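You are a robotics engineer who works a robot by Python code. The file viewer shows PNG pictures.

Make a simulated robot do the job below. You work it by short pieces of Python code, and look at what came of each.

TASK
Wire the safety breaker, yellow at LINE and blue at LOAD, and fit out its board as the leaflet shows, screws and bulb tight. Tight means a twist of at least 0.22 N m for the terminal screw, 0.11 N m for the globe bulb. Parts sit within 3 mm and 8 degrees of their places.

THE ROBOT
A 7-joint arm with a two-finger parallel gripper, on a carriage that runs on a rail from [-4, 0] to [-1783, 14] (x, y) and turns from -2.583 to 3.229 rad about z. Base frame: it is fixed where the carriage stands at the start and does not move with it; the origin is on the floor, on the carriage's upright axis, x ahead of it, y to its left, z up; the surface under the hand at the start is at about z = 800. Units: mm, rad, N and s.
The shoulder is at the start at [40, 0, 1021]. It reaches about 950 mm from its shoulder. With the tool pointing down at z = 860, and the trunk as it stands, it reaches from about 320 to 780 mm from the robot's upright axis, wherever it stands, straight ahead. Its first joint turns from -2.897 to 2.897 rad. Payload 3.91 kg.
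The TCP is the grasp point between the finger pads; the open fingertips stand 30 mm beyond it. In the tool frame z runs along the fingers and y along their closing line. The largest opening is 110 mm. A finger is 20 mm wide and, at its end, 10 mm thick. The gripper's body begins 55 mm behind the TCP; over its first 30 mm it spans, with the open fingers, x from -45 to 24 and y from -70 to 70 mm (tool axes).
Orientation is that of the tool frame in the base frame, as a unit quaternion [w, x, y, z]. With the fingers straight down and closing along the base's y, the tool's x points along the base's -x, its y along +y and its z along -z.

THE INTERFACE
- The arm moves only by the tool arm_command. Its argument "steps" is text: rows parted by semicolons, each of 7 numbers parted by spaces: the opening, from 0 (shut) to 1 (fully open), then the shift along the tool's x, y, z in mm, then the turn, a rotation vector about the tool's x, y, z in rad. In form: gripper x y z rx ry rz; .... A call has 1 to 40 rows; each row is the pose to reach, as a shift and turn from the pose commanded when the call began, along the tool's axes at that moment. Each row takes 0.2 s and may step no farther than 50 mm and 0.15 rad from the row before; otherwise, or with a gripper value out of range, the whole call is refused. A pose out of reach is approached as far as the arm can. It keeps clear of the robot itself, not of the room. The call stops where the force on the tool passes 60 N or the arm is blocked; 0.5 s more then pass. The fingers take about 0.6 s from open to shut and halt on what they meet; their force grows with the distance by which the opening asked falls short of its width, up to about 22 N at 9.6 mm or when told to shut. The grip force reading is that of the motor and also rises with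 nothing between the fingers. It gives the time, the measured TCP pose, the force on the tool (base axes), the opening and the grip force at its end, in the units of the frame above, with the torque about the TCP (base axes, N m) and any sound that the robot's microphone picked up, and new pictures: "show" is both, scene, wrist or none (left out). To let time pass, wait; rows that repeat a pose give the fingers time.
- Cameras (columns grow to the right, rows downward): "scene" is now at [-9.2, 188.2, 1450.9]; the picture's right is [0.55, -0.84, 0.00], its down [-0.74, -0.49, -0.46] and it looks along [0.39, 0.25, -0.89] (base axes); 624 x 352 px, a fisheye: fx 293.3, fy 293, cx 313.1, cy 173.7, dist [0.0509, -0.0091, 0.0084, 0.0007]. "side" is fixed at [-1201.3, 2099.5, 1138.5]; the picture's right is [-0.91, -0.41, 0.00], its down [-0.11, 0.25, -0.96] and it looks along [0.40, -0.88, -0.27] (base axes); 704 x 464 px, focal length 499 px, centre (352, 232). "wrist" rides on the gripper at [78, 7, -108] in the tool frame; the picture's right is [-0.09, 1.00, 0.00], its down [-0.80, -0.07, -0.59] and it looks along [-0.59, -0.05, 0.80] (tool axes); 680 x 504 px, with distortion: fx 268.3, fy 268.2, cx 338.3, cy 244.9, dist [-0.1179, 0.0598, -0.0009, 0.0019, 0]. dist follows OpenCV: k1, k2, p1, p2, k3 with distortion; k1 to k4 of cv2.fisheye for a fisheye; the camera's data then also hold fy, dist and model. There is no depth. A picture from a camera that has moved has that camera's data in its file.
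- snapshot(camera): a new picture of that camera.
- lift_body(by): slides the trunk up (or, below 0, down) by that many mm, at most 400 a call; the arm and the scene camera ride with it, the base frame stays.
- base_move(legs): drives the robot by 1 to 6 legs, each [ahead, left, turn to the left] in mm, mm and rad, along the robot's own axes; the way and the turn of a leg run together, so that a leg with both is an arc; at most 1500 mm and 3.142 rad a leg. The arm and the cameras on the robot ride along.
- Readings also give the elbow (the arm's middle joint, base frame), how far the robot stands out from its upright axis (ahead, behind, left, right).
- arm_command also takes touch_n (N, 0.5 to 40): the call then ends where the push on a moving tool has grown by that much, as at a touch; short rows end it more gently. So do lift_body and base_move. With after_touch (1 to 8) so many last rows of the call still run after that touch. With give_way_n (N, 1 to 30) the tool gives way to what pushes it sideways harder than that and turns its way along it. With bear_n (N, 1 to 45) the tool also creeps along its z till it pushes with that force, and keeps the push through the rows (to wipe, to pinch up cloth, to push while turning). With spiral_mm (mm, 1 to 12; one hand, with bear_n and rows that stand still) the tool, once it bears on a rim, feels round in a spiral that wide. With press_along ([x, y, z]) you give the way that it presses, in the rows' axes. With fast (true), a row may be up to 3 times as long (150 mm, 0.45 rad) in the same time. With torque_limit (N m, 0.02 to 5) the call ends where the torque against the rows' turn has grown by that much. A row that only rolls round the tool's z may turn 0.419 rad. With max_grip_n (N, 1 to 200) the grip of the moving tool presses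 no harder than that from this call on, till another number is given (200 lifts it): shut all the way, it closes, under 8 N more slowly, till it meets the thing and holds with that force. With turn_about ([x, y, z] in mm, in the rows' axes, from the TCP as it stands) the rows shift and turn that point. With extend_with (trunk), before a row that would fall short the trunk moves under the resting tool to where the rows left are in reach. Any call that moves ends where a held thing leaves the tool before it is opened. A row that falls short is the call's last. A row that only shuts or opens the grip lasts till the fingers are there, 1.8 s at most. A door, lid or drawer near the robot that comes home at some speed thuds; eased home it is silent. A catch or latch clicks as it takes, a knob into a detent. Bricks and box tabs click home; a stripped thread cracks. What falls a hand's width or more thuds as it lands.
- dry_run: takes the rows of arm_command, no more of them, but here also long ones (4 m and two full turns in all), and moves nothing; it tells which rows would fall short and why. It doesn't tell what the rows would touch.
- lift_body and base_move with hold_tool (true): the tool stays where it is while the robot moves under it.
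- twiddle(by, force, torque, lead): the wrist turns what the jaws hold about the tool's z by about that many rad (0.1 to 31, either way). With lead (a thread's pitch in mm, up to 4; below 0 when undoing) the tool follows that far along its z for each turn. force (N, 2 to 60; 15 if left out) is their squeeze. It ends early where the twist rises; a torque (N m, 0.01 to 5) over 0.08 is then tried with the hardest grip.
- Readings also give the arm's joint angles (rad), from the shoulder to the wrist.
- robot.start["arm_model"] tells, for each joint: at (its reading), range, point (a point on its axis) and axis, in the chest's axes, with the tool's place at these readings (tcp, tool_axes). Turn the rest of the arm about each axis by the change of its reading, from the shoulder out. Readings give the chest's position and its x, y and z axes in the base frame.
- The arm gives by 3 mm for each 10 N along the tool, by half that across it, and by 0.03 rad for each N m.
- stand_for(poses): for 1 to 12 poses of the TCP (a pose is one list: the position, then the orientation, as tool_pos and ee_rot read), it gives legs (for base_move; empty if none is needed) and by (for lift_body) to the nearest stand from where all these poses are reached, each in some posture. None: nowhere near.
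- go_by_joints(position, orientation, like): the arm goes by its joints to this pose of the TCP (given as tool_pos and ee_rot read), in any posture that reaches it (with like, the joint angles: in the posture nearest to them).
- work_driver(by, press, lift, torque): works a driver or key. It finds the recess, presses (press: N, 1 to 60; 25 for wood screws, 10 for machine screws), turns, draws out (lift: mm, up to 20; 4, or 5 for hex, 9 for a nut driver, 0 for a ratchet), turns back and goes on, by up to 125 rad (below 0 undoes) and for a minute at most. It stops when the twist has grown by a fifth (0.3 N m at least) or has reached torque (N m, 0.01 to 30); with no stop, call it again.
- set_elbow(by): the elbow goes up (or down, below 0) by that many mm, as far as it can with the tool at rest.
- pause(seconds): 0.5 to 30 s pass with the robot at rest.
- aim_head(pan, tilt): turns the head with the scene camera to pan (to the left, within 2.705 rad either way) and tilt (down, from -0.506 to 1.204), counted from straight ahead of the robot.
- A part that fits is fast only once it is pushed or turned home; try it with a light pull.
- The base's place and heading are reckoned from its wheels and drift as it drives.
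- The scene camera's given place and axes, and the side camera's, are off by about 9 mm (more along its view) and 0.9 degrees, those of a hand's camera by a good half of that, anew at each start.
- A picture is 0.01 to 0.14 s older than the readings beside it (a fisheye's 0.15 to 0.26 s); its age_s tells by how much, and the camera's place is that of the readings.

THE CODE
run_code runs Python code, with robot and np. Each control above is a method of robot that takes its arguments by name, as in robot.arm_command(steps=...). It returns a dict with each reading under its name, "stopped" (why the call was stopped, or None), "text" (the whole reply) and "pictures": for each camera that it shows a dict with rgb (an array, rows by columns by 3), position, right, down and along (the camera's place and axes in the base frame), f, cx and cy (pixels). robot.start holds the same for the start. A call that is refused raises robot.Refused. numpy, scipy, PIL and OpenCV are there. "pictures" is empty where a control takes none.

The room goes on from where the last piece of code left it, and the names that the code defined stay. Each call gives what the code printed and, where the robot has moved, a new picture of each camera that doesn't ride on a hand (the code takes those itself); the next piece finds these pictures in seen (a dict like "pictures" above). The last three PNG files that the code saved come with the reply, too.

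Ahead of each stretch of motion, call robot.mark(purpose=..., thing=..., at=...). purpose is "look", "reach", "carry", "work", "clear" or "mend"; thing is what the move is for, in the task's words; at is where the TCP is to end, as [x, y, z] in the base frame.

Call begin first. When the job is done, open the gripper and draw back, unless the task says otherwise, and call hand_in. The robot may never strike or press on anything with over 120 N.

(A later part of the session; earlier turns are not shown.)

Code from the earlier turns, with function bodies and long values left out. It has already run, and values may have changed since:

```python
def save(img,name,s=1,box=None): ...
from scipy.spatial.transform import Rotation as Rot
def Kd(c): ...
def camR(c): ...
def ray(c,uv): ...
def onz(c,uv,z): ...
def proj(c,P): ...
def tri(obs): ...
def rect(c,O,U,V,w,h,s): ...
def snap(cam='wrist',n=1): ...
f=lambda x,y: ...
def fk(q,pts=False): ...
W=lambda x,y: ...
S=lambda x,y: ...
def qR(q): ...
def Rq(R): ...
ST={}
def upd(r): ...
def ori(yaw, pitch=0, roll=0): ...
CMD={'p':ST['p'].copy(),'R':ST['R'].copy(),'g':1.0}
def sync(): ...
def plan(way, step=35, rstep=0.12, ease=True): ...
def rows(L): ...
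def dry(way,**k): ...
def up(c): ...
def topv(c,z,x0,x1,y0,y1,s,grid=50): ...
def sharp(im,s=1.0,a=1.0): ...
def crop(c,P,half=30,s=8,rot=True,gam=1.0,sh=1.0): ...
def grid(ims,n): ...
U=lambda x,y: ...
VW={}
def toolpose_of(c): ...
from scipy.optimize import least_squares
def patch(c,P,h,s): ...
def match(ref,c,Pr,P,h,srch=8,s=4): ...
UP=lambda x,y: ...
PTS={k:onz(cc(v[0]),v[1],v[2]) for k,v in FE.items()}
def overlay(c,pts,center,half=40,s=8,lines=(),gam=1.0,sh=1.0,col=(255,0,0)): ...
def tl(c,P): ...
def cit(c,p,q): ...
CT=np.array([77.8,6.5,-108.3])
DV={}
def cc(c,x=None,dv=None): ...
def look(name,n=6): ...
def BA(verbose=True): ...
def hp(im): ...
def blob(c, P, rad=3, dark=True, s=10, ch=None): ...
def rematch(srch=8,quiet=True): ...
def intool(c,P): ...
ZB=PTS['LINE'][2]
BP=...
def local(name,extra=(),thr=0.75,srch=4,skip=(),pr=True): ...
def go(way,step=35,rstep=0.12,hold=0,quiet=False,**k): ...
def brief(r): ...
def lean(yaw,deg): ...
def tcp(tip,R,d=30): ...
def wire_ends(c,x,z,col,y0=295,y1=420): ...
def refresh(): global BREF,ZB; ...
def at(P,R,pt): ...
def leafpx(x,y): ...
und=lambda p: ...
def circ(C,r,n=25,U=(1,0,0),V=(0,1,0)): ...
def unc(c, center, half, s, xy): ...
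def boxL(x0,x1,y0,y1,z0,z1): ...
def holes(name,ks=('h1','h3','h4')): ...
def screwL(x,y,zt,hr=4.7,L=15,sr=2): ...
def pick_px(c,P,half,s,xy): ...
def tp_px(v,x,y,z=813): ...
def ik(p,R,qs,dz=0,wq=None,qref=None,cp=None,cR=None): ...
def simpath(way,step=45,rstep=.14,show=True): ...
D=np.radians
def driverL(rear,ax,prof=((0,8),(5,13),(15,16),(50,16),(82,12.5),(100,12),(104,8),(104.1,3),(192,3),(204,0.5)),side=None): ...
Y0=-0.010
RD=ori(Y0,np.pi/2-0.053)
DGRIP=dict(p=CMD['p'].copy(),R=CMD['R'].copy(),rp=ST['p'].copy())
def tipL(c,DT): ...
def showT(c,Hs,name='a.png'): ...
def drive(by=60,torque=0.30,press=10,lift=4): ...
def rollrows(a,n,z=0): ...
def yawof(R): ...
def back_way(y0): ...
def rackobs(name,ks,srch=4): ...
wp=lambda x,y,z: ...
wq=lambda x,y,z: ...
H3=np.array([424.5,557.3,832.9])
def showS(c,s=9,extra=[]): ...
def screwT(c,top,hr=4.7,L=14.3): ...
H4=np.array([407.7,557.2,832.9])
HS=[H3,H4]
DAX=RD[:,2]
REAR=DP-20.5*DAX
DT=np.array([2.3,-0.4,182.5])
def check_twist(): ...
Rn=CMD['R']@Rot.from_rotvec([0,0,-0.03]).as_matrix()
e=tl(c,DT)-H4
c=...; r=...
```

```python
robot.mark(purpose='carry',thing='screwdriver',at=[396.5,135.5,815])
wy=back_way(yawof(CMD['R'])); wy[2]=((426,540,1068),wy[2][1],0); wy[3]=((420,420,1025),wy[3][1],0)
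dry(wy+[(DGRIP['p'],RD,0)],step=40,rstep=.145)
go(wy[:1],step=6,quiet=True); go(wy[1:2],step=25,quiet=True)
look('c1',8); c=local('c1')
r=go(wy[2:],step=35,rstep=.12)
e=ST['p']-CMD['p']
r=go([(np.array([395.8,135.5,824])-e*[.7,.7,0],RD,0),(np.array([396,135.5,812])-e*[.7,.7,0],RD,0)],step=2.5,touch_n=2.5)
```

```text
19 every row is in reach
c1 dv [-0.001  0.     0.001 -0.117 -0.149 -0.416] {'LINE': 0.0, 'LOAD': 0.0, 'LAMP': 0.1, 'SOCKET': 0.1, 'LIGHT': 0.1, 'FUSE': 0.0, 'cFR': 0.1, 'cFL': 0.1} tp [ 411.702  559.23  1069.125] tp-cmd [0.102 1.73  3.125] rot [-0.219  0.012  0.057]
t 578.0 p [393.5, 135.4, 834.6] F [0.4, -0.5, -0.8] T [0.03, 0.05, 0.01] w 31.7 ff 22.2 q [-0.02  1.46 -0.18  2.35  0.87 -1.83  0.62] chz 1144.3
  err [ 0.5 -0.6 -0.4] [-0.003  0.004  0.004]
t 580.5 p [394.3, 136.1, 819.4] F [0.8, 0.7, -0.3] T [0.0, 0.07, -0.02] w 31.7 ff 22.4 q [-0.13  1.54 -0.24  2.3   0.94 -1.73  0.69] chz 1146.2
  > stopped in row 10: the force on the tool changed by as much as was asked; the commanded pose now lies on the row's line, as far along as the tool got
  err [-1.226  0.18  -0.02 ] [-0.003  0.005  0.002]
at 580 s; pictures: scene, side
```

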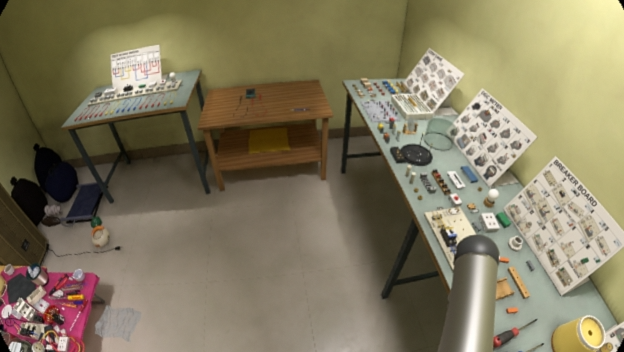

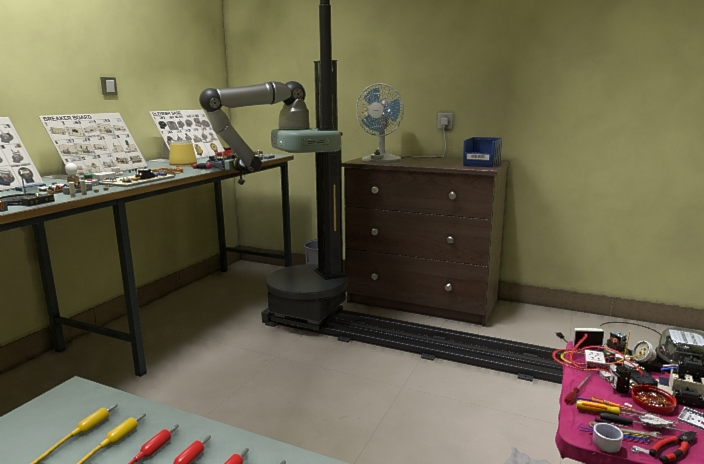

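```python
go([(CMD['p']+[0.5,0,-2.5],None,0)],step=1.3,quiet=True)
robot.mark(purpose='clear',thing='screwdriver',at=[440,138,868])
r=go([(None,None,0.33),(None,None,0.42)])
def visible(P,minpx=0):
    out=[]
    for n in VW:
        c=cc(n); q=(np.array(P)-c['position'])@camR(c)
        if q[2]<30 or np.hypot(q[0],q[1])/q[2]>1.35: continue
        u,v=proj(c,P)
        if 25<u<655 and 20<v<290: out.append((n,int(np.linalg.norm(q)),int(u),int(v)))
    return sorted(out,key=lambda t:t[1])
for P in [(697,397,808),(568,610,808),(598,450,806),(527,271,806)]: print(P,visible(P)[:14])
```

```text
t 584.1 p [395.1, 137.7, 821.1] F [0.2, 0.0, 0.6] T [0.01, 0.01, -0.02] w 46.6 ff 0.1 q [-0.13  1.53 -0.24  2.3   0.94 -1.73  0.69] chz 1146.2
  > mean force: [0.09, -0.08, 0.02]
  err [-0.926  1.78   4.18 ] [-0.     0.001  0.004]
(697, 397, 808) [('L2', 160, 465, 169), ('V2', 162, 247, 223), ('V4', 166, 249, 226), ('V3', 167, 249, 223), ('L', 171, 454, 160), ('J2', 173, 499, 164), ('V', 180, 259, 204), ('J', 188, 487, 152), ('T', 216, 574, 146), ('R2', 234, 630, 143), ('R', 249, 592, 152), ('w2', 424, 271, 186), ('a5', 443, 643, 81), ('a4', 449, 614, 128)]
(568, 610, 808) [('G3', 221, 559, 268), ('G4', 221, 559, 268), ('K3', 228, 544, 193), ('G', 229, 549, 288), ('S2', 231, 566, 56), ('I2', 233, 585, 268), ('K2', 233, 537, 190), ('K', 237, 534, 183), ('U2', 241, 600, 48), ('I', 243, 573, 288), ('S', 243, 556, 38), ('K4', 251, 509, 177), ('U', 255, 587, 31), ('G5', 257, 516, 259)]
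(598, 450, 806) [('V2', 133, 444, 138), ('V4', 136, 441, 144), ('V3', 137, 440, 142), ('J2', 144, 307, 69), ('V', 155, 433, 127), ('J', 161, 312, 64), ('T', 190, 403, 70), ('R2', 196, 451, 69), ('R', 213, 440, 84), ('F2', 214, 502, 37), ('F', 215, 500, 36), ('H', 227, 549, 31), ('S', 251, 592, 286), ('U', 263, 618, 282)]
(527, 271, 806) [('X3', 183, 603, 99), ('X2', 185, 605, 97), ('X', 194, 579, 98), ('L2', 223, 147, 256), ('B2', 229, 185, 280), ('B3', 229, 185, 280), ('E', 229, 386, 282), ('L', 233, 155, 244), ('B', 281, 210, 218), ('Z', 283, 474, 177), ('N', 284, 471, 176), ('Z2', 288, 485, 141), ('N2', 289, 482, 139), ('w2', 367, 166, 23)]
at 584 s; pictures: scene, side
```

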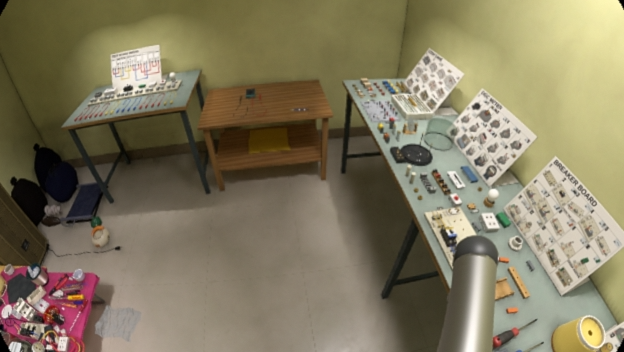

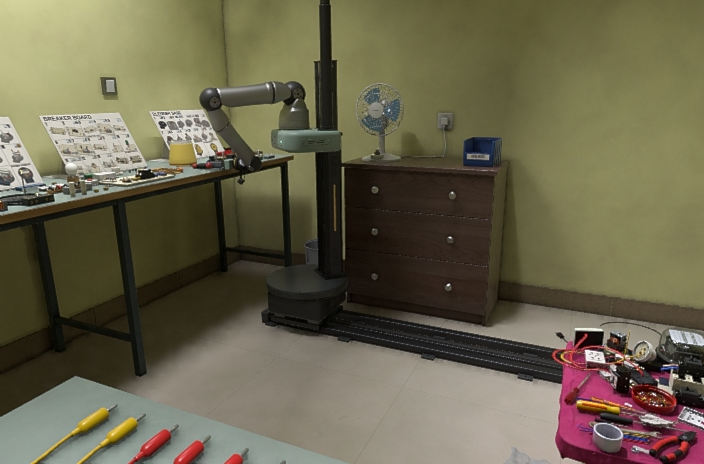

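```python
sync(); CMD['R']=RD
ims=[crop(cc(v),(694,397,806),50,4,gam=.6) for v in ['L2','V2','J','R']]+[crop(cc(v),(566,606,806),32,6,gam=.6) for v in ['A','K3','S2','D']]
ims[4:]=[np.pad(i,((8,8),(8,8),(0,0))) for i in ims[4:]]
save(grid(ims,4),'a.png')
```

```text
at 584 s; pictures: a.png
```

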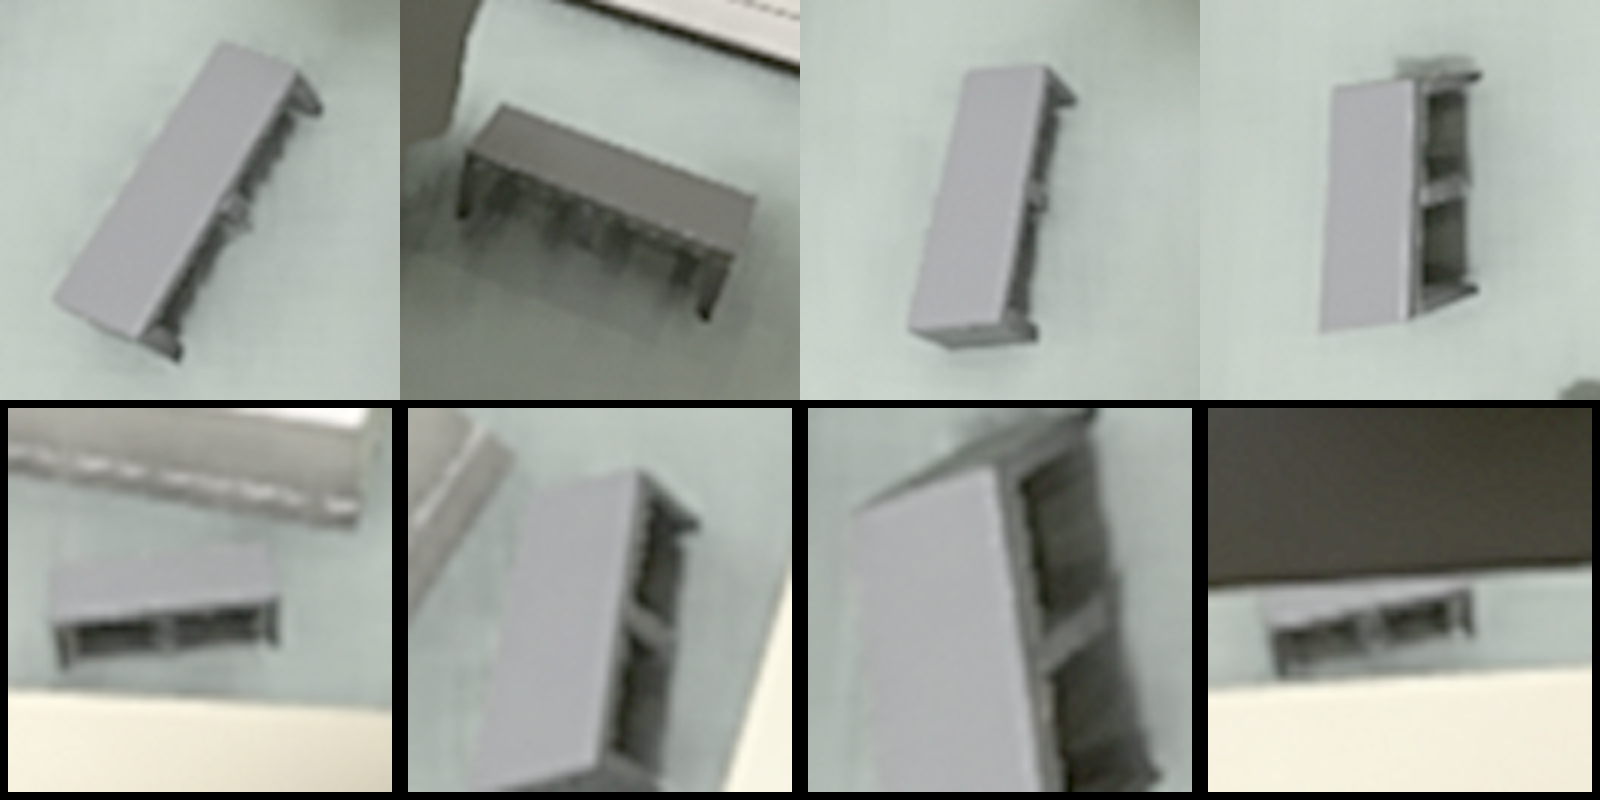

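```python
def corners(x,z=None):
    cx,cy,a,L,Wd,zt=x; u=np.array([np.cos(a),np.sin(a),0]); v=np.array([-np.sin(a),np.cos(a),0])
    return np.array([np.array([cx,cy,zt if z is None else z])+su*L/2*u+sv*Wd/2*v for su,sv in ((1,1),(-1,1),(-1,-1),(1,-1))])
def fitbox(x0,obs,fix={}):
    x=np.array(x0,float)
    for it in range(3):
        asg=[]
        for c,pxs in obs:
            pr=proj(c,corners(x)); pxs=np.array(pxs); sh=(pxs.mean(0)-pr.mean(0)) if len(pxs)==4 else 0
            asg+=[(c,int(np.argmin(np.linalg.norm(pr+sh-p,axis=1))),p) for p in pxs]
        s=least_squares(lambda x:np.concatenate([proj(c,corners(x)[i])-p for c,i,p in asg]+[[(x[k]-v)*10] for k,v in fix.items()]),x,x_scale=[1,1,.03,1,1,1],loss='soft_l1'); x=s.x
    print('box',x[:2].round(1),'yaw',round(np.degrees(x[2]),1),'LWz',x[3:].round(1),'rms',np.sqrt(np.mean(s.fun**2)).round(2)); return x
def boxW(x,z0):
    T=corners(x); B=corners(x,z0); return [np.vstack([T,T[:1]]),np.vstack([B,B[:1]])]+[[T[i],B[i]] for i in range(4)]
def pk(v,P,half,s,pts,off=(0,0)): c=cc(v); return (c,[unc(c,P,half,s,(p[0]-off[0],p[1]-off[1])) for p in pts])
P=(694,397,806)
C1=fitbox([694,397,np.pi/2,38,12,813],[pk('L2',P,50,4,[(221,41),(297,68),(135,337),(55,299)]),pk('V2',P,50,4,[(503,105),(756,197),(735,257),(468,153)],(400,0)),pk('J',P,50,4,[(967,70),(1044,65),(995,337),(909,328)],(800,0)),pk('R',P,50,4,[(1333,87),(1415,79),(1408,319),(1320,331)],(1200,0))])
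P=(566,606,806)
C2=fitbox([566,606,np.radians(102),38,12,813],[pk('A',P,32,6,[(52,566),(268,541),(278,596),(52,621)],(8,408)),pk('K3',P,32,6,[(530,490),(640,470),(601,766)],(408,408)),pk('S2',P,32,6,[(853,515),(998,467)],(808,408))],fix={3:C1[3],4:C1[4]})
ims=[overlay(cc(v),[],(694,397,806),50,4,boxW(C1,798.7),gam=.6) for v in ['V2','R']]+[overlay(cc(v),[],(566,606,806),40,5,boxW(C2,798.7),gam=.6) for v in ['K3','w2']]
ims+=[crop(cc(v),(598,450,804),50,4,gam=.9) for v in ['V2','J','R']]+[crop(cc('X3'),(527,271,804),50,4,gam=.9)]
ims+=[crop(cc(v),(527,271,804),40,5,gam=.9) for v in ['B3','L','Z','w1']]
save(grid(ims,4),'a.png')
```

```text
box [695.  396.5] yaw 90.4 LWz [ 38.9  12.5 809.8] rms 0.85
box [564.3 611.7] yaw 102.2 LWz [ 38.9  12.5 811.6] rms 0.46
at 584 s; pictures: a.png
```

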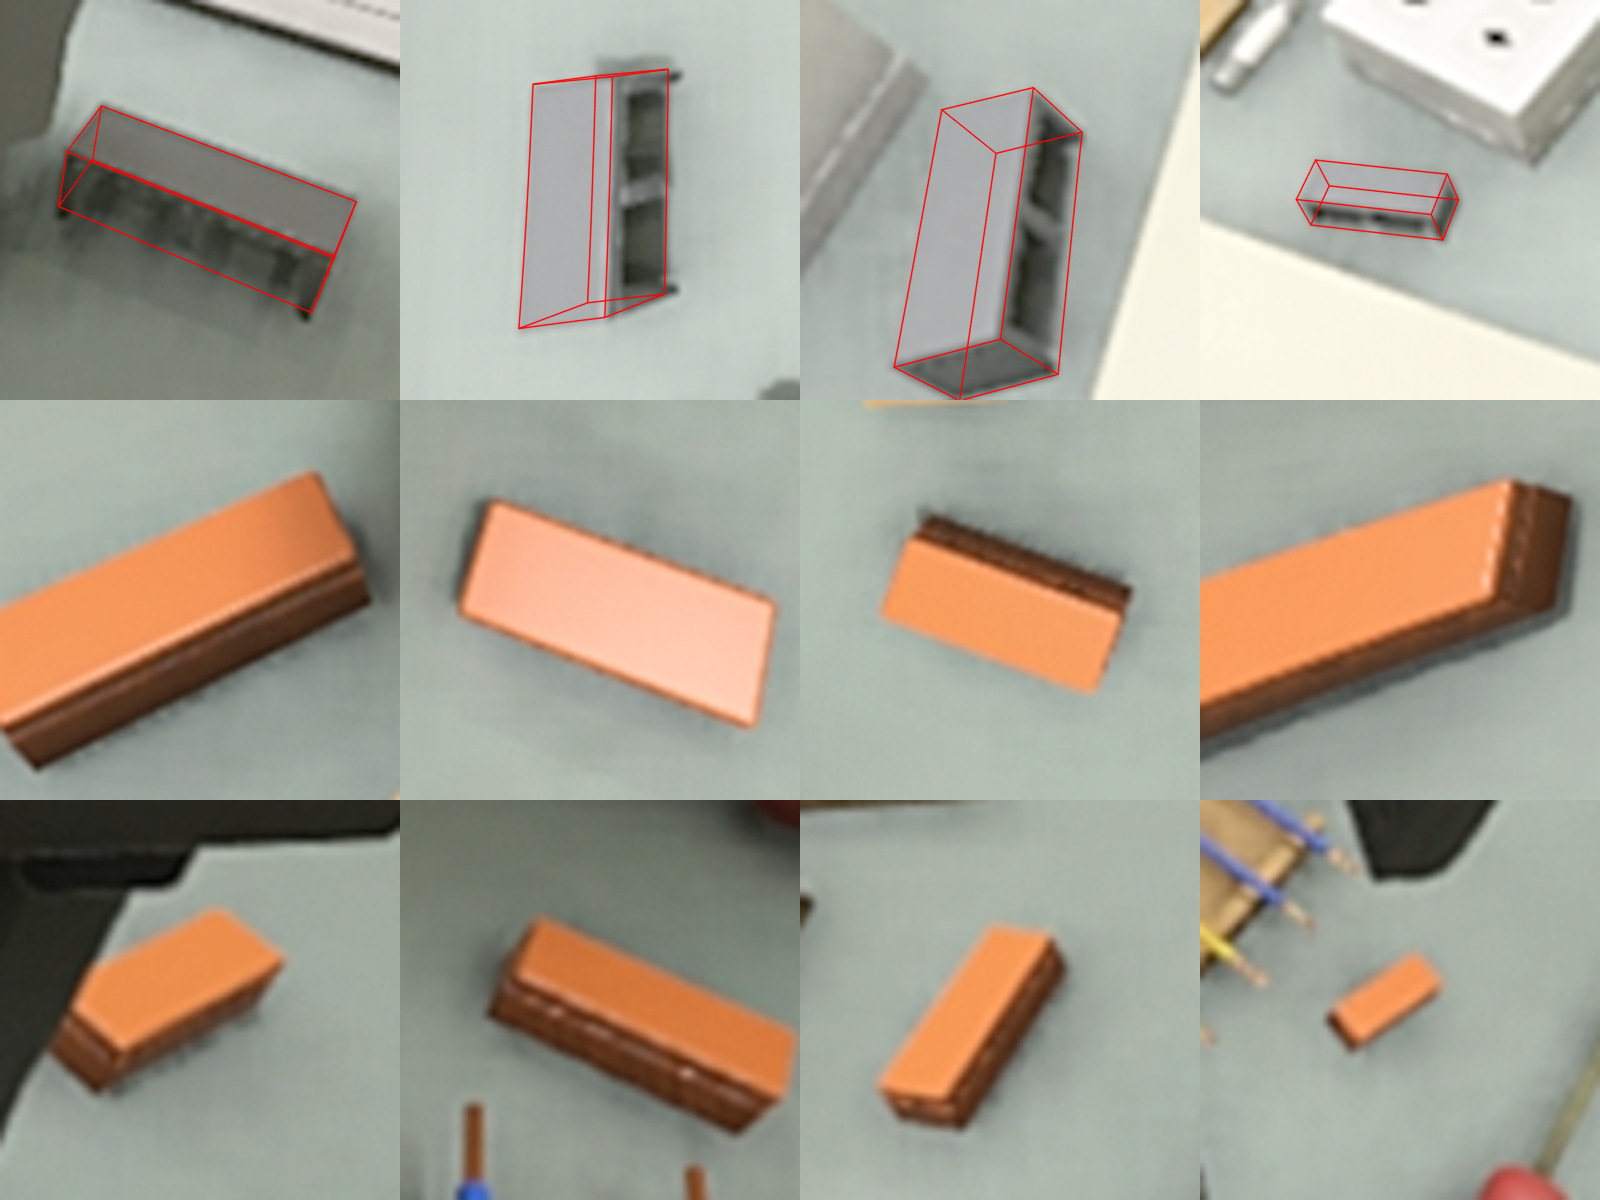

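```python
P=(598,450,804)
K1=fitbox([597,451,np.radians(-24),39,14.5,807],[pk('V2',P,50,4,[(316,471),(356,553),(2,720)],(0,400)),pk('J',P,50,4,[(493,499),(777,602),(755,728),(459,612)],(400,400)),pk('R',P,50,4,[(909,536),(1123,613),(1096,694),(881,616)],(800,400))])
P=(527,271,804)
K2=fitbox([527,271,np.radians(-15),39,14.5,807],[pk('B3',P,40,5,[(219,907),(285,961),(120,1050)],(0,800)),pk('L',P,40,5,[(539,917),(511,974),(783,1098)],(400,800)),pk('Z',P,40,5,[(995,925),(1053,934),(940,1099),(879,1086)],(800,800)),pk('X3',P,50,4,[(1511,479),(1492,599)],(1200,400))],fix={3:K1[3],4:K1[4]})
p=CMD['p']
go([(p+[-6,0,12],RD,0.42),((413,137,848),ori(Y0,D(76)),0.44),((440,138,868),ori(Y0,D(58)),0.44),((468,160,925),ori(0,D(18)),0.5)],step=20,rstep=.1,quiet=True)
c=look('d0'); a=overlay(c,[],REAR+105*DAX,140,3,driverL(REAR,DAX,side=c['position']),gam=.8); save(a,'a.png',.7)
robot.mark(purpose='reach',thing='terminal cover',at=[686,396,835])
go([((560,300,930),ori(0,D(18)),0.5)],step=40,quiet=True)
r=upd(robot.lift_body(by=-150,hold_tool=True)); brief(r); print(ST['p']-CMD['p']); sync()
```

```text
box [596.2 451.3] yaw -24.0 LWz [ 38.   13.5 807.4] rms 0.67
box [521.5 273.8] yaw -15.3 LWz [ 38.   13.5 808.5] rms 1.12
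t 592.5 p [561.1, 298.5, 921.7] F [0.5, -0.5, -1.1] T [0.0, 0.01, -0.03] w 55.0 ff 0.0 q [ 0.22  0.56 -0.16  1.66 -0.1   0.65  0.59] chz 999.6
[ 1.1 -1.5 -8.3]
at 593 s; pictures: scene, side, a.png
```

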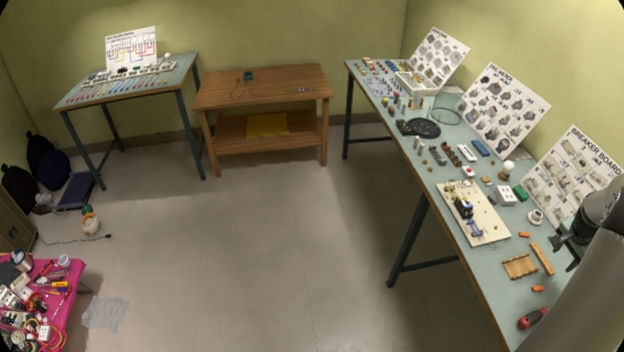

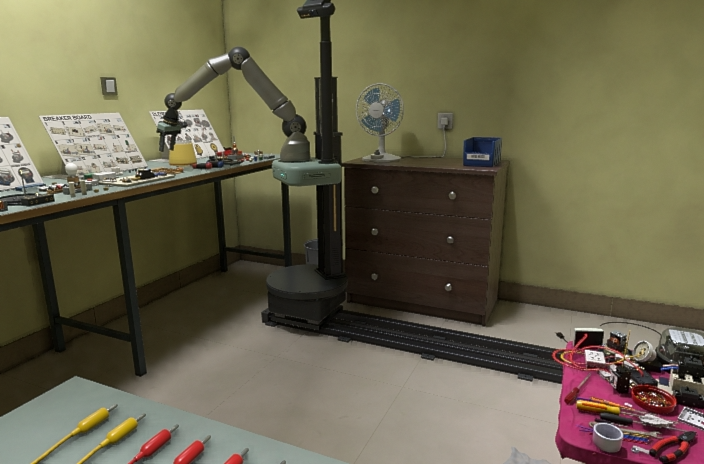

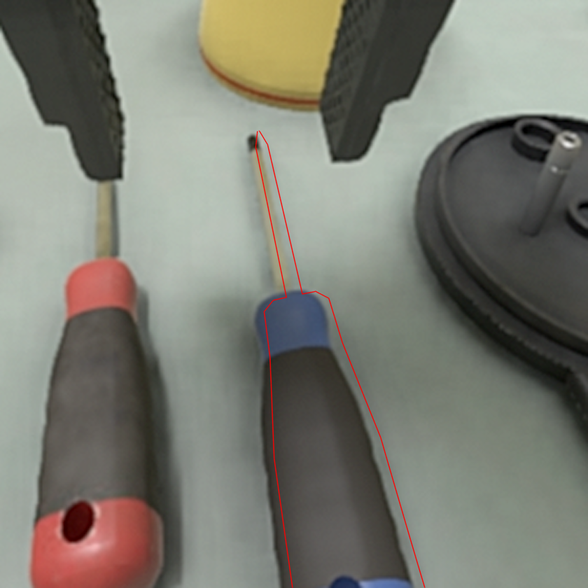

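```python
RC=ori(np.radians(0.4),D(18)); NC=(10,0,30)
pg=at((695-7,396.5,801.5),RC,NC); print(pg)
go([(pg+[-30,-15,60],RC,0.48),(pg+[-3,0,25],RC,0.46)],step=35,quiet=True)
go([(pg+[0,0,17],RC,0.45)],step=4)
look('d1'); c=local('d1',holes('d1',('h1',)) if 25<proj(cc('d1'),PTS['h1'])[1]<290 else (),skip=BP.keys())
save(overlay(c,[],(695,396.5,806),60,6,boxW(np.r_[C1[:5],811.3],798.7),gam=.6),'a.png')
```

```text
[688.24  396.502 833.122]
t 596.4 p [686.1, 396.1, 851.6] F [-0.1, -0.1, 0.1] T [0.0, 0.02, -0.01] w 49.9 ff 0.1 q [ 0.25  1.09 -0.13  0.87 -0.06  0.93  0.58] chz 999.7
  err [-2.14  -0.402  1.478] [-0.004  0.005  0.003]
d1 dv [0. 0. 0. 0. 0. 0.] {} tp [689.019 396.277 850.807] tp-cmd [ 0.779 -0.224  0.685] rot [-0.187  0.136  0.045]
at 596 s; pictures: scene, side, a.png
```

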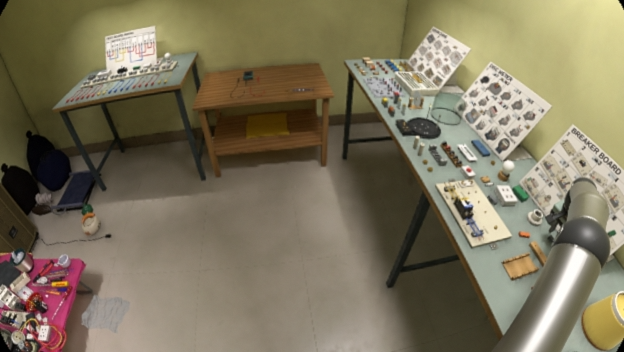

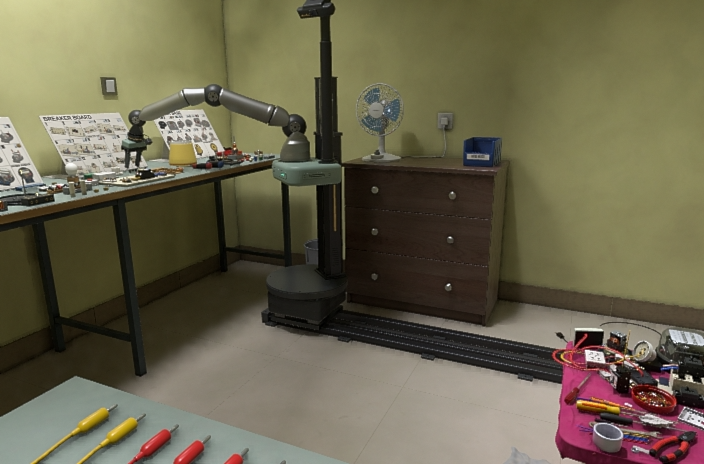

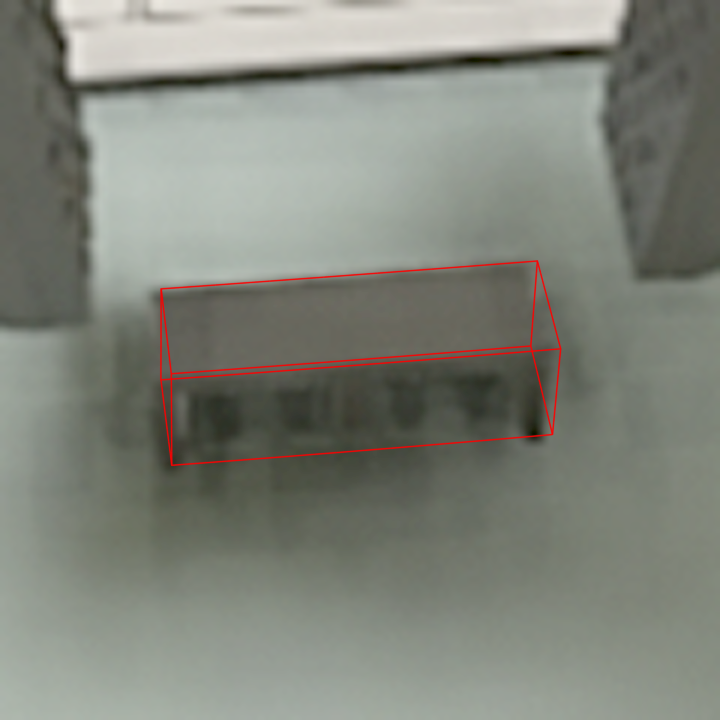

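```python
r=go([(pg+[0,0.9,-0.6],RC,0.44)],step=5,touch_n=4,quiet=True)
go([(None,None,0),(None,None,0)])
look('d2'); c=cc('d2'); print(c['tp'],tl(c,NC))
R8=lean(90,18); RCg=RC.copy()
CTOP=intool(c,(695,397.3,811.3)); print(CTOP); CTOP[1]=0
robot.mark(purpose='carry',thing='terminal cover',at=at((416.4,614.6,841),R8,CTOP).tolist())
go([(CMD['p']+[-3,0,25],None,0)],step=13,quiet=True)
go([(at((640,430,865),RC,CTOP),ori(D(15),D(18)),0),(at((455,600,888),R8,CTOP),R8,0),(at((420,617,878),R8,CTOP),R8,0),(at((416.4,617,868),R8,CTOP),R8,0)],step=30,quiet=True)
go([(at((416.4,616.5,856),R8,CTOP),R8,0)],step=4)
look('d3',8); c=local('d3'); print(tl(c,CTOP))
def heldbox(c,top,Rg,dims,yaw=np.pi/2):
    # a level box gripped with tool orientation Rg; returns world lines now
    B=boxW(np.array([0,0,yaw,dims[0],dims[1],0]),-dims[2]); return [tl(c,top+np.array(l)@Rg) for l in B]
CD=(38.9,12.5,12.8)
save(np.hstack([overlay(cc('d2'),[],tl(cc('d2'),[0,0,30]),55,6,heldbox(cc('d2'),CTOP,RCg,CD),gam=.6),overlay(c,[],tl(c,[0,0,30]),55,6,heldbox(c,CTOP,RCg,CD),gam=.6)]),'a.png')
```

```text
t 598.6 p [688.7, 396.4, 834.6] F [0.0, -0.1, 0.0] T [0.01, -0.01, 0.01] w 38.3 ff 21.4 q [ 0.25  1.11 -0.13  0.86 -0.06  0.91  0.58] chz 999.7
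  > mean force: [0.26, -0.1, -0.18]
  err [ 0.46  -1.002  2.078] [-0.004  0.005  0.003]
[689.891 396.686 833.361] [689.562 396.573 801.74 ]
[ 1.888  0.645 22.565]
t 604.3 p [415.5, 610.2, 880.7] F [0.4, 0.4, -0.6] T [0.04, -0.01, -0.01] w 38.3 ff 22.1 q [ 0.16  0.9   0.42  1.21 -0.2   0.83 -0.53] chz 997.9
  err [-0.882 -1.123  2.656] [-0.005  0.     0.002]
d3 dv [-0.     0.001 -0.    -1.578 -0.97  -0.897] {'SOCKET': 0.1} tp [416.038 608.589 879.604] tp-cmd [-0.344 -2.735  1.56 ] rot [-0.36  -0.046  0.019]
[416.072 613.627 857.527]
at 604 s; pictures: scene, side, a.png
```

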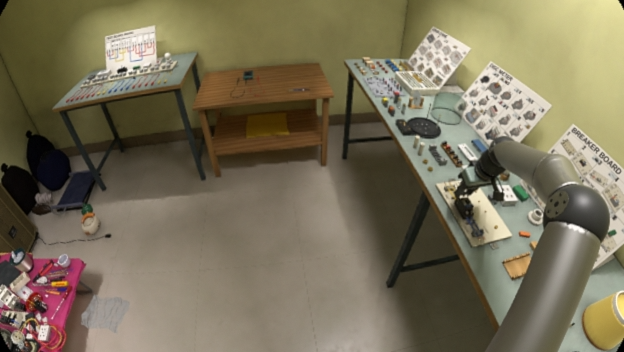

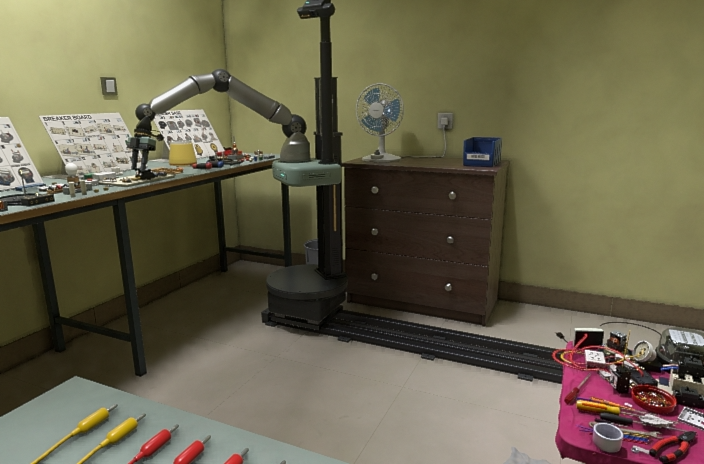

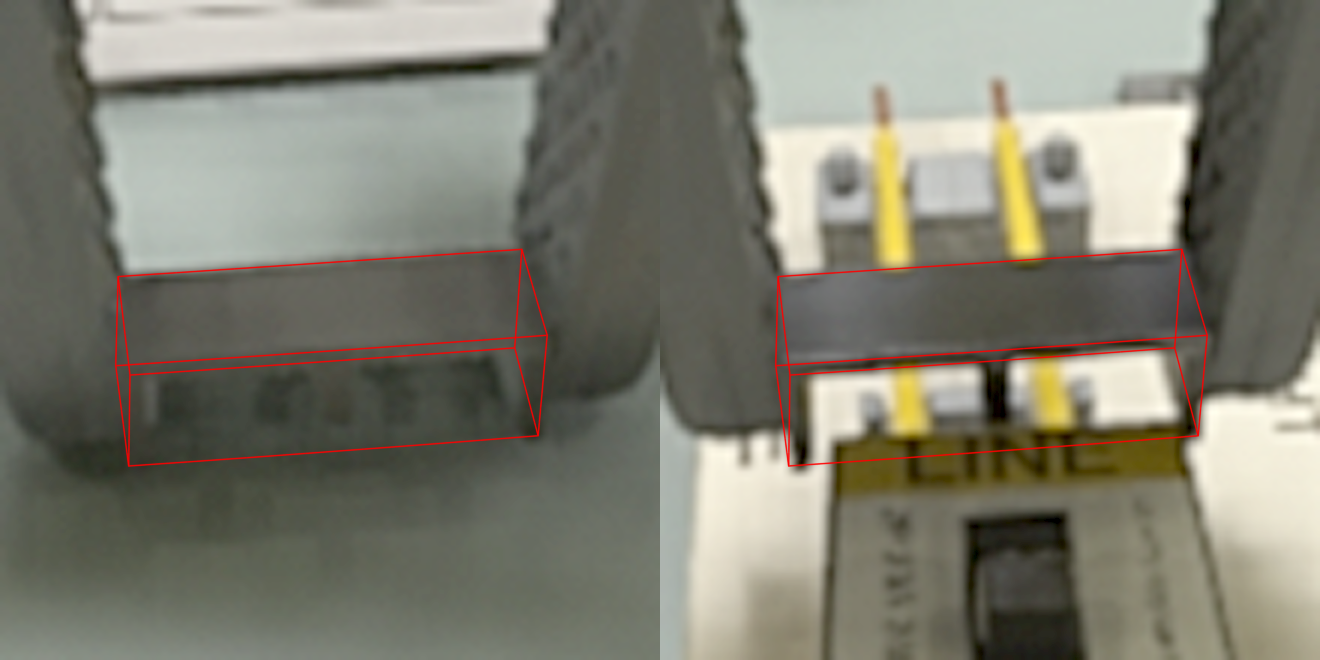

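```python
c=cc('d3'); Pc=tl(c,[0,0,30]); U_=lambda x,y:unc(c,Pc,55,6,(x-660,y))
ex=[('blk',np.array([416.3-15.3,605.5,850]),U_(836,438)),('t1',np.array([408.2,707.9,821.5]),U_(881,88)),('t2',np.array([425.2,707.9,821.5]),U_(997,80))]
c=local('d3',ex); print(tl(c,CTOP))
robot.mark(purpose='work',thing='terminal cover',at=at((416.4,614.6,841),R8,CTOP).tolist())
d=np.array([416.45,614.9,0])-tl(c,CTOP); d[2]=0; p=CMD['p']+d
r=go([(p+[0,0,-3],None,0),(p+[0,0,-22],None,0)],step=2,touch_n=5)
look('d4',8); c=local('d4'); print(tl(c,CTOP))
save(np.hstack([overlay(c,[(401,605.5,850),(431.6,605.5,850)],tl(c,[0,0,30]),55,6,heldbox(c,CTOP,RCg,CD),gam=.6),crop(c,tl(c,[0,0,30]),55,6,gam=.6)]),'a.png')
```

```text
d3 dv [ 0.001  0.     0.001 -1.953 -1.619 -0.046] {'SOCKET': 0.1, 'blk': 0.2, 't1': 0.3, 't2': 0.9} tp [415.663 607.939 880.455] tp-cmd [-0.719 -3.384  2.411] rot [-0.263 -0.06   0.078]
[415.698 613.015 858.387]
t 607.3 p [417.9, 611.6, 863.6] F [-0.4, 0.3, 0.4] T [-0.02, 0.01, 0.0] w 38.3 ff 22.4 q [ 0.15  0.93  0.42  1.21 -0.2   0.8  -0.53] chz 997.9
  > heard: snap
  > stopped in row 12: the force on the tool changed by as much as was asked; the commanded pose now lies on the row's line, as far along as the tool got
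  err [ 0.766 -1.608  0.   ] [-0.005  0.     0.002]
d4 dv [0. 0. 0. 0. 0. 0.] {} tp [417.199 613.518 866.167] tp-cmd [0.064 0.31  2.567] rot [-0.103 -0.158  0.21 ]
[417.258 618.655 844.114]
at 607 s; pictures: scene, side, a.png
```

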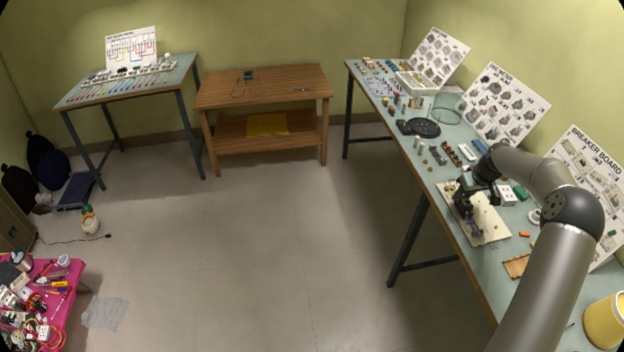

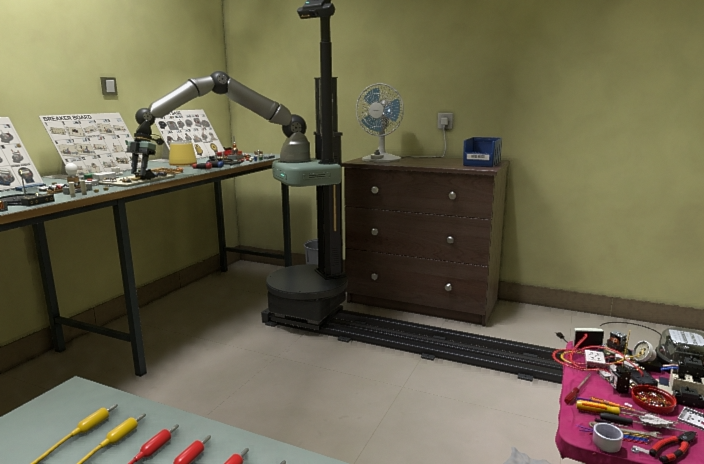

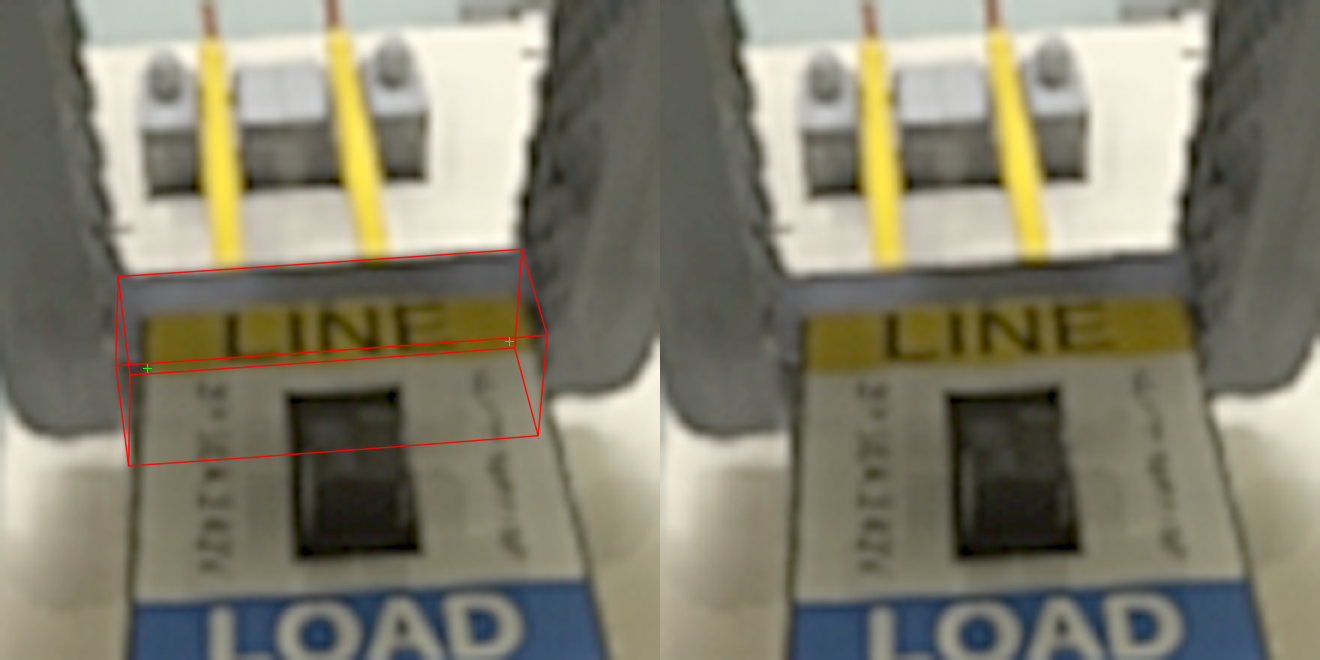

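```python
print(VW['d4']['position'], snap()['position'], ST['p']+ST['R']@CT)
# the breaker's top as a map, from view D
TREF=cc('D')
def topobs(name,srch=6):
    c=cc(name); ex=[]
    for k,P in dict(tLINE=(416.3,601.5,850),tLOAD=(416.3,570.5,850)).items():
        o,m=match(TREF,c,np.array(P),np.array(P),9,srch); print(k,round(m,2),end=' ')
        if m>0.55: ex.append((k,np.array(P),o))
    return ex
DV['d4']=np.zeros(6); c=cc('d4'); Pc=tl(c,[0,0,30]); U_=lambda x,y:unc(c,Pc,55,6,(x,y))
ex=[('blk',np.array([401,605.5,850]),U_(146,320)),('blk2',np.array([431.6,605.5,850]),U_(527,297)),('s1',np.array([397.7,674,ZB]),U_(147,196)),('s2',np.array([435.9,674,ZB]),U_(427,179))]
c=local('d4',ex+topobs('d4',8)); print(tl(c,CTOP))
save(np.hstack([overlay(c,[(401,605.5,850),(431.6,605.5,850)],tl(c,[0,0,30]),85,5,boxL(401,431.6,566.7,605.5,836,850)+boxL(397.7,435.9,674,688,ZB,822.5),gam=.6)]),'a.png')
```

```text
[410.5 506.2 945.3] [410.5 506.2 945.3] [411.268 504.512 943.048]
tLINE 0.74 tLOAD 0.59 d4 dv [-0.003  0.001  0.002 -0.154 -3.419 -3.001] {'SOCKET': 0.3, 'blk': 1.1, 'blk2': 3.9, 's1': 1.1, 's2': 0.7, 'tLINE': 0.3, 'tLOAD': 2.8} tp [417.045 610.099 863.166] tp-cmd [-0.089 -3.109 -0.434] rot [-0.298 -0.082  0.304]
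[417.067 615.161 841.095]
at 607 s; pictures: a.png
```

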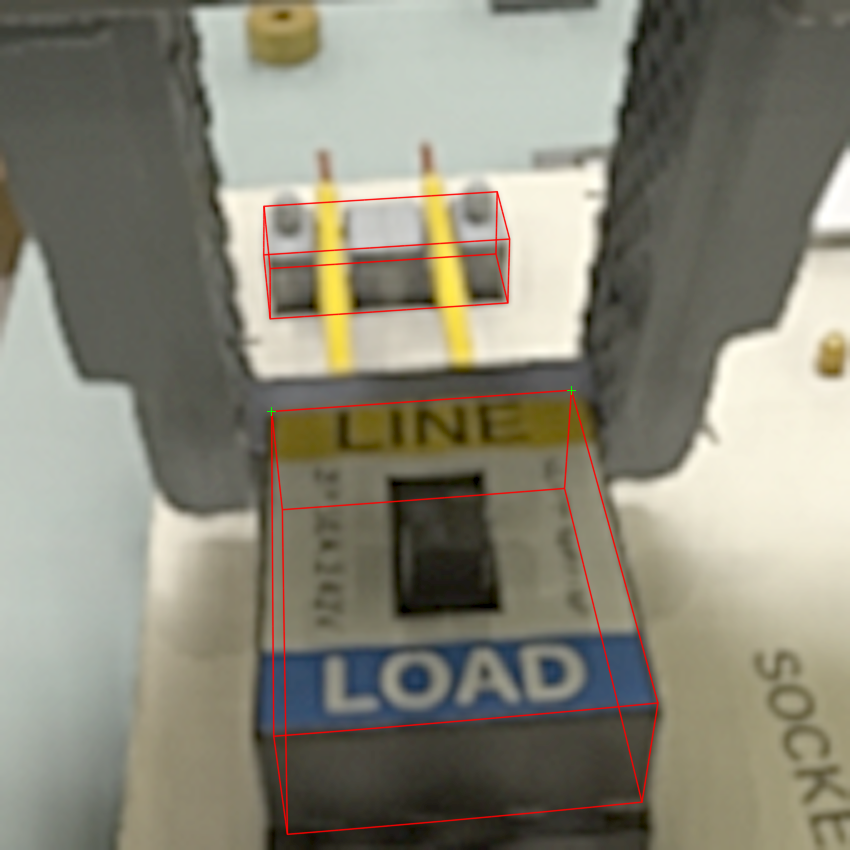

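```python
p0=CMD['p'].copy()
r=go([(p0+[0,0,-6],None,0)],step=3,hold=1)
r=go([(p0+[0,0,2.5],None,0)],step=3,hold=2)
```

```text
t 607.9 p [417.9, 611.5, 863.5] F [-0.4, -0.9, 12.2] T [-0.07, 0.0, 0.03] w 38.3 ff 21.8 q [ 0.15  0.93  0.42  1.21 -0.2   0.8  -0.53] chz 998.1
  err [ 0.766 -1.708  5.9  ] [-0.003 -0.001  0.002]
t 609.0 p [417.9, 612.5, 864.0] F [-0.6, 0.1, -1.1] T [0.02, -0.01, 0.03] w 38.3 ff 22.3 q [ 0.16  0.93  0.42  1.2  -0.2   0.8  -0.53] chz 997.9
  > mean force: [0.17, 0.08, -1.71]
  err [ 0.766 -0.708 -2.1  ] [-0.003  0.001  0.004]
at 609 s; pictures: scene, side
```

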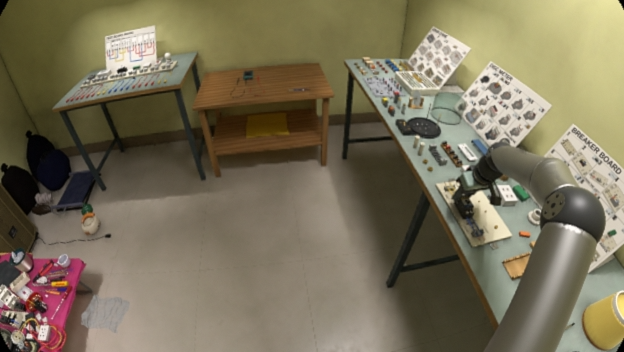

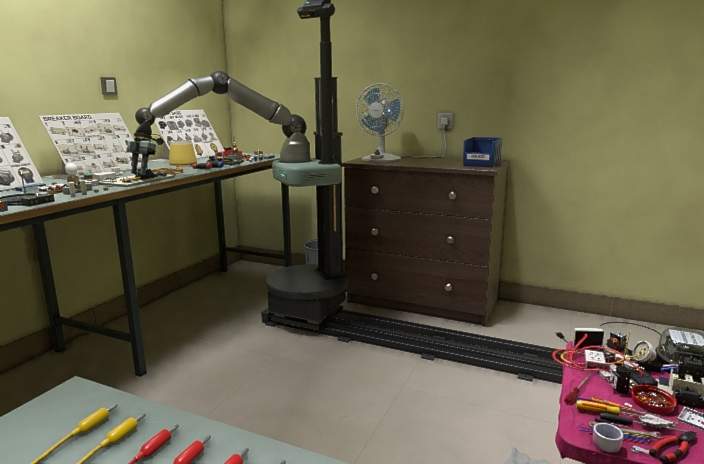

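```python
robot.mark(purpose='clear',thing='terminal cover',at=[417,608,905])
go([(p0+[0,0,0.5],None,0),(None,None,0.44)],quiet=True)
go([(p0+[0,0,15],None,0.44),(p0+[0,-2,45],None,0.46)],step=15,quiet=True)
look('d5',6); c=local('d5'); a=crop(c,(416,605,845),55,5,gam=.6)
RC2=ori(D(12.2),D(27)); h=np.array([np.cos(D(12.2)),np.sin(D(12.2)),0])
pg=at(np.array([564.3,611.7,801.3])-6*h,RC2,NC)
robot.mark(purpose='reach',thing='terminal cover',at=pg.tolist())
wy=[((480,600,912),ori(D(55),D(22)),0.46),(pg+[-6,-1,45],RC2,0.46),(pg+[-1,0,25],RC2,0.46)]
dry(wy); go(wy,step=30,quiet=True)
go([(pg+[0,0,17],RC2,0.45)],step=4)
look('e1'); c=local('e1')
save(np.hstack([np.pad(a,((0,170),(0,0),(0,0))),overlay(c,[],(564,611,806),90,4,boxW(C2,798.7),gam=.6)]),'a.png')
```

```text
d5 dv [-0.001  0.001 -0.    -0.472 -2.39  -0.567] {'LINE': 0.0, 'SOCKET': 0.1, 'LIGHT': 0.2} tp [415.99  608.963 908.453] tp-cmd [-1.145 -2.245 -0.147] rot [-0.098 -0.009  0.089]
14 every row is in reach
t 616.1 p [552.6, 608.7, 849.1] F [-0.4, 0.2, 0.6] T [0.0, 0.01, 0.01] w 49.9 ff 0.1 q [-0.13  1.14 -0.2   0.81 -0.16  0.84  0.8 ] chz 997.9
  err [-1.232 -0.737 -0.47 ] [0.    0.    0.001]
e1 dv [0. 0. 0. 0. 0. 0.] {} tp [553.645 608.758 848.663] tp-cmd [-0.187 -0.679 -0.907] rot [ 0.114 -0.001  0.123]
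at 616 s; pictures: scene, side, a.png
```

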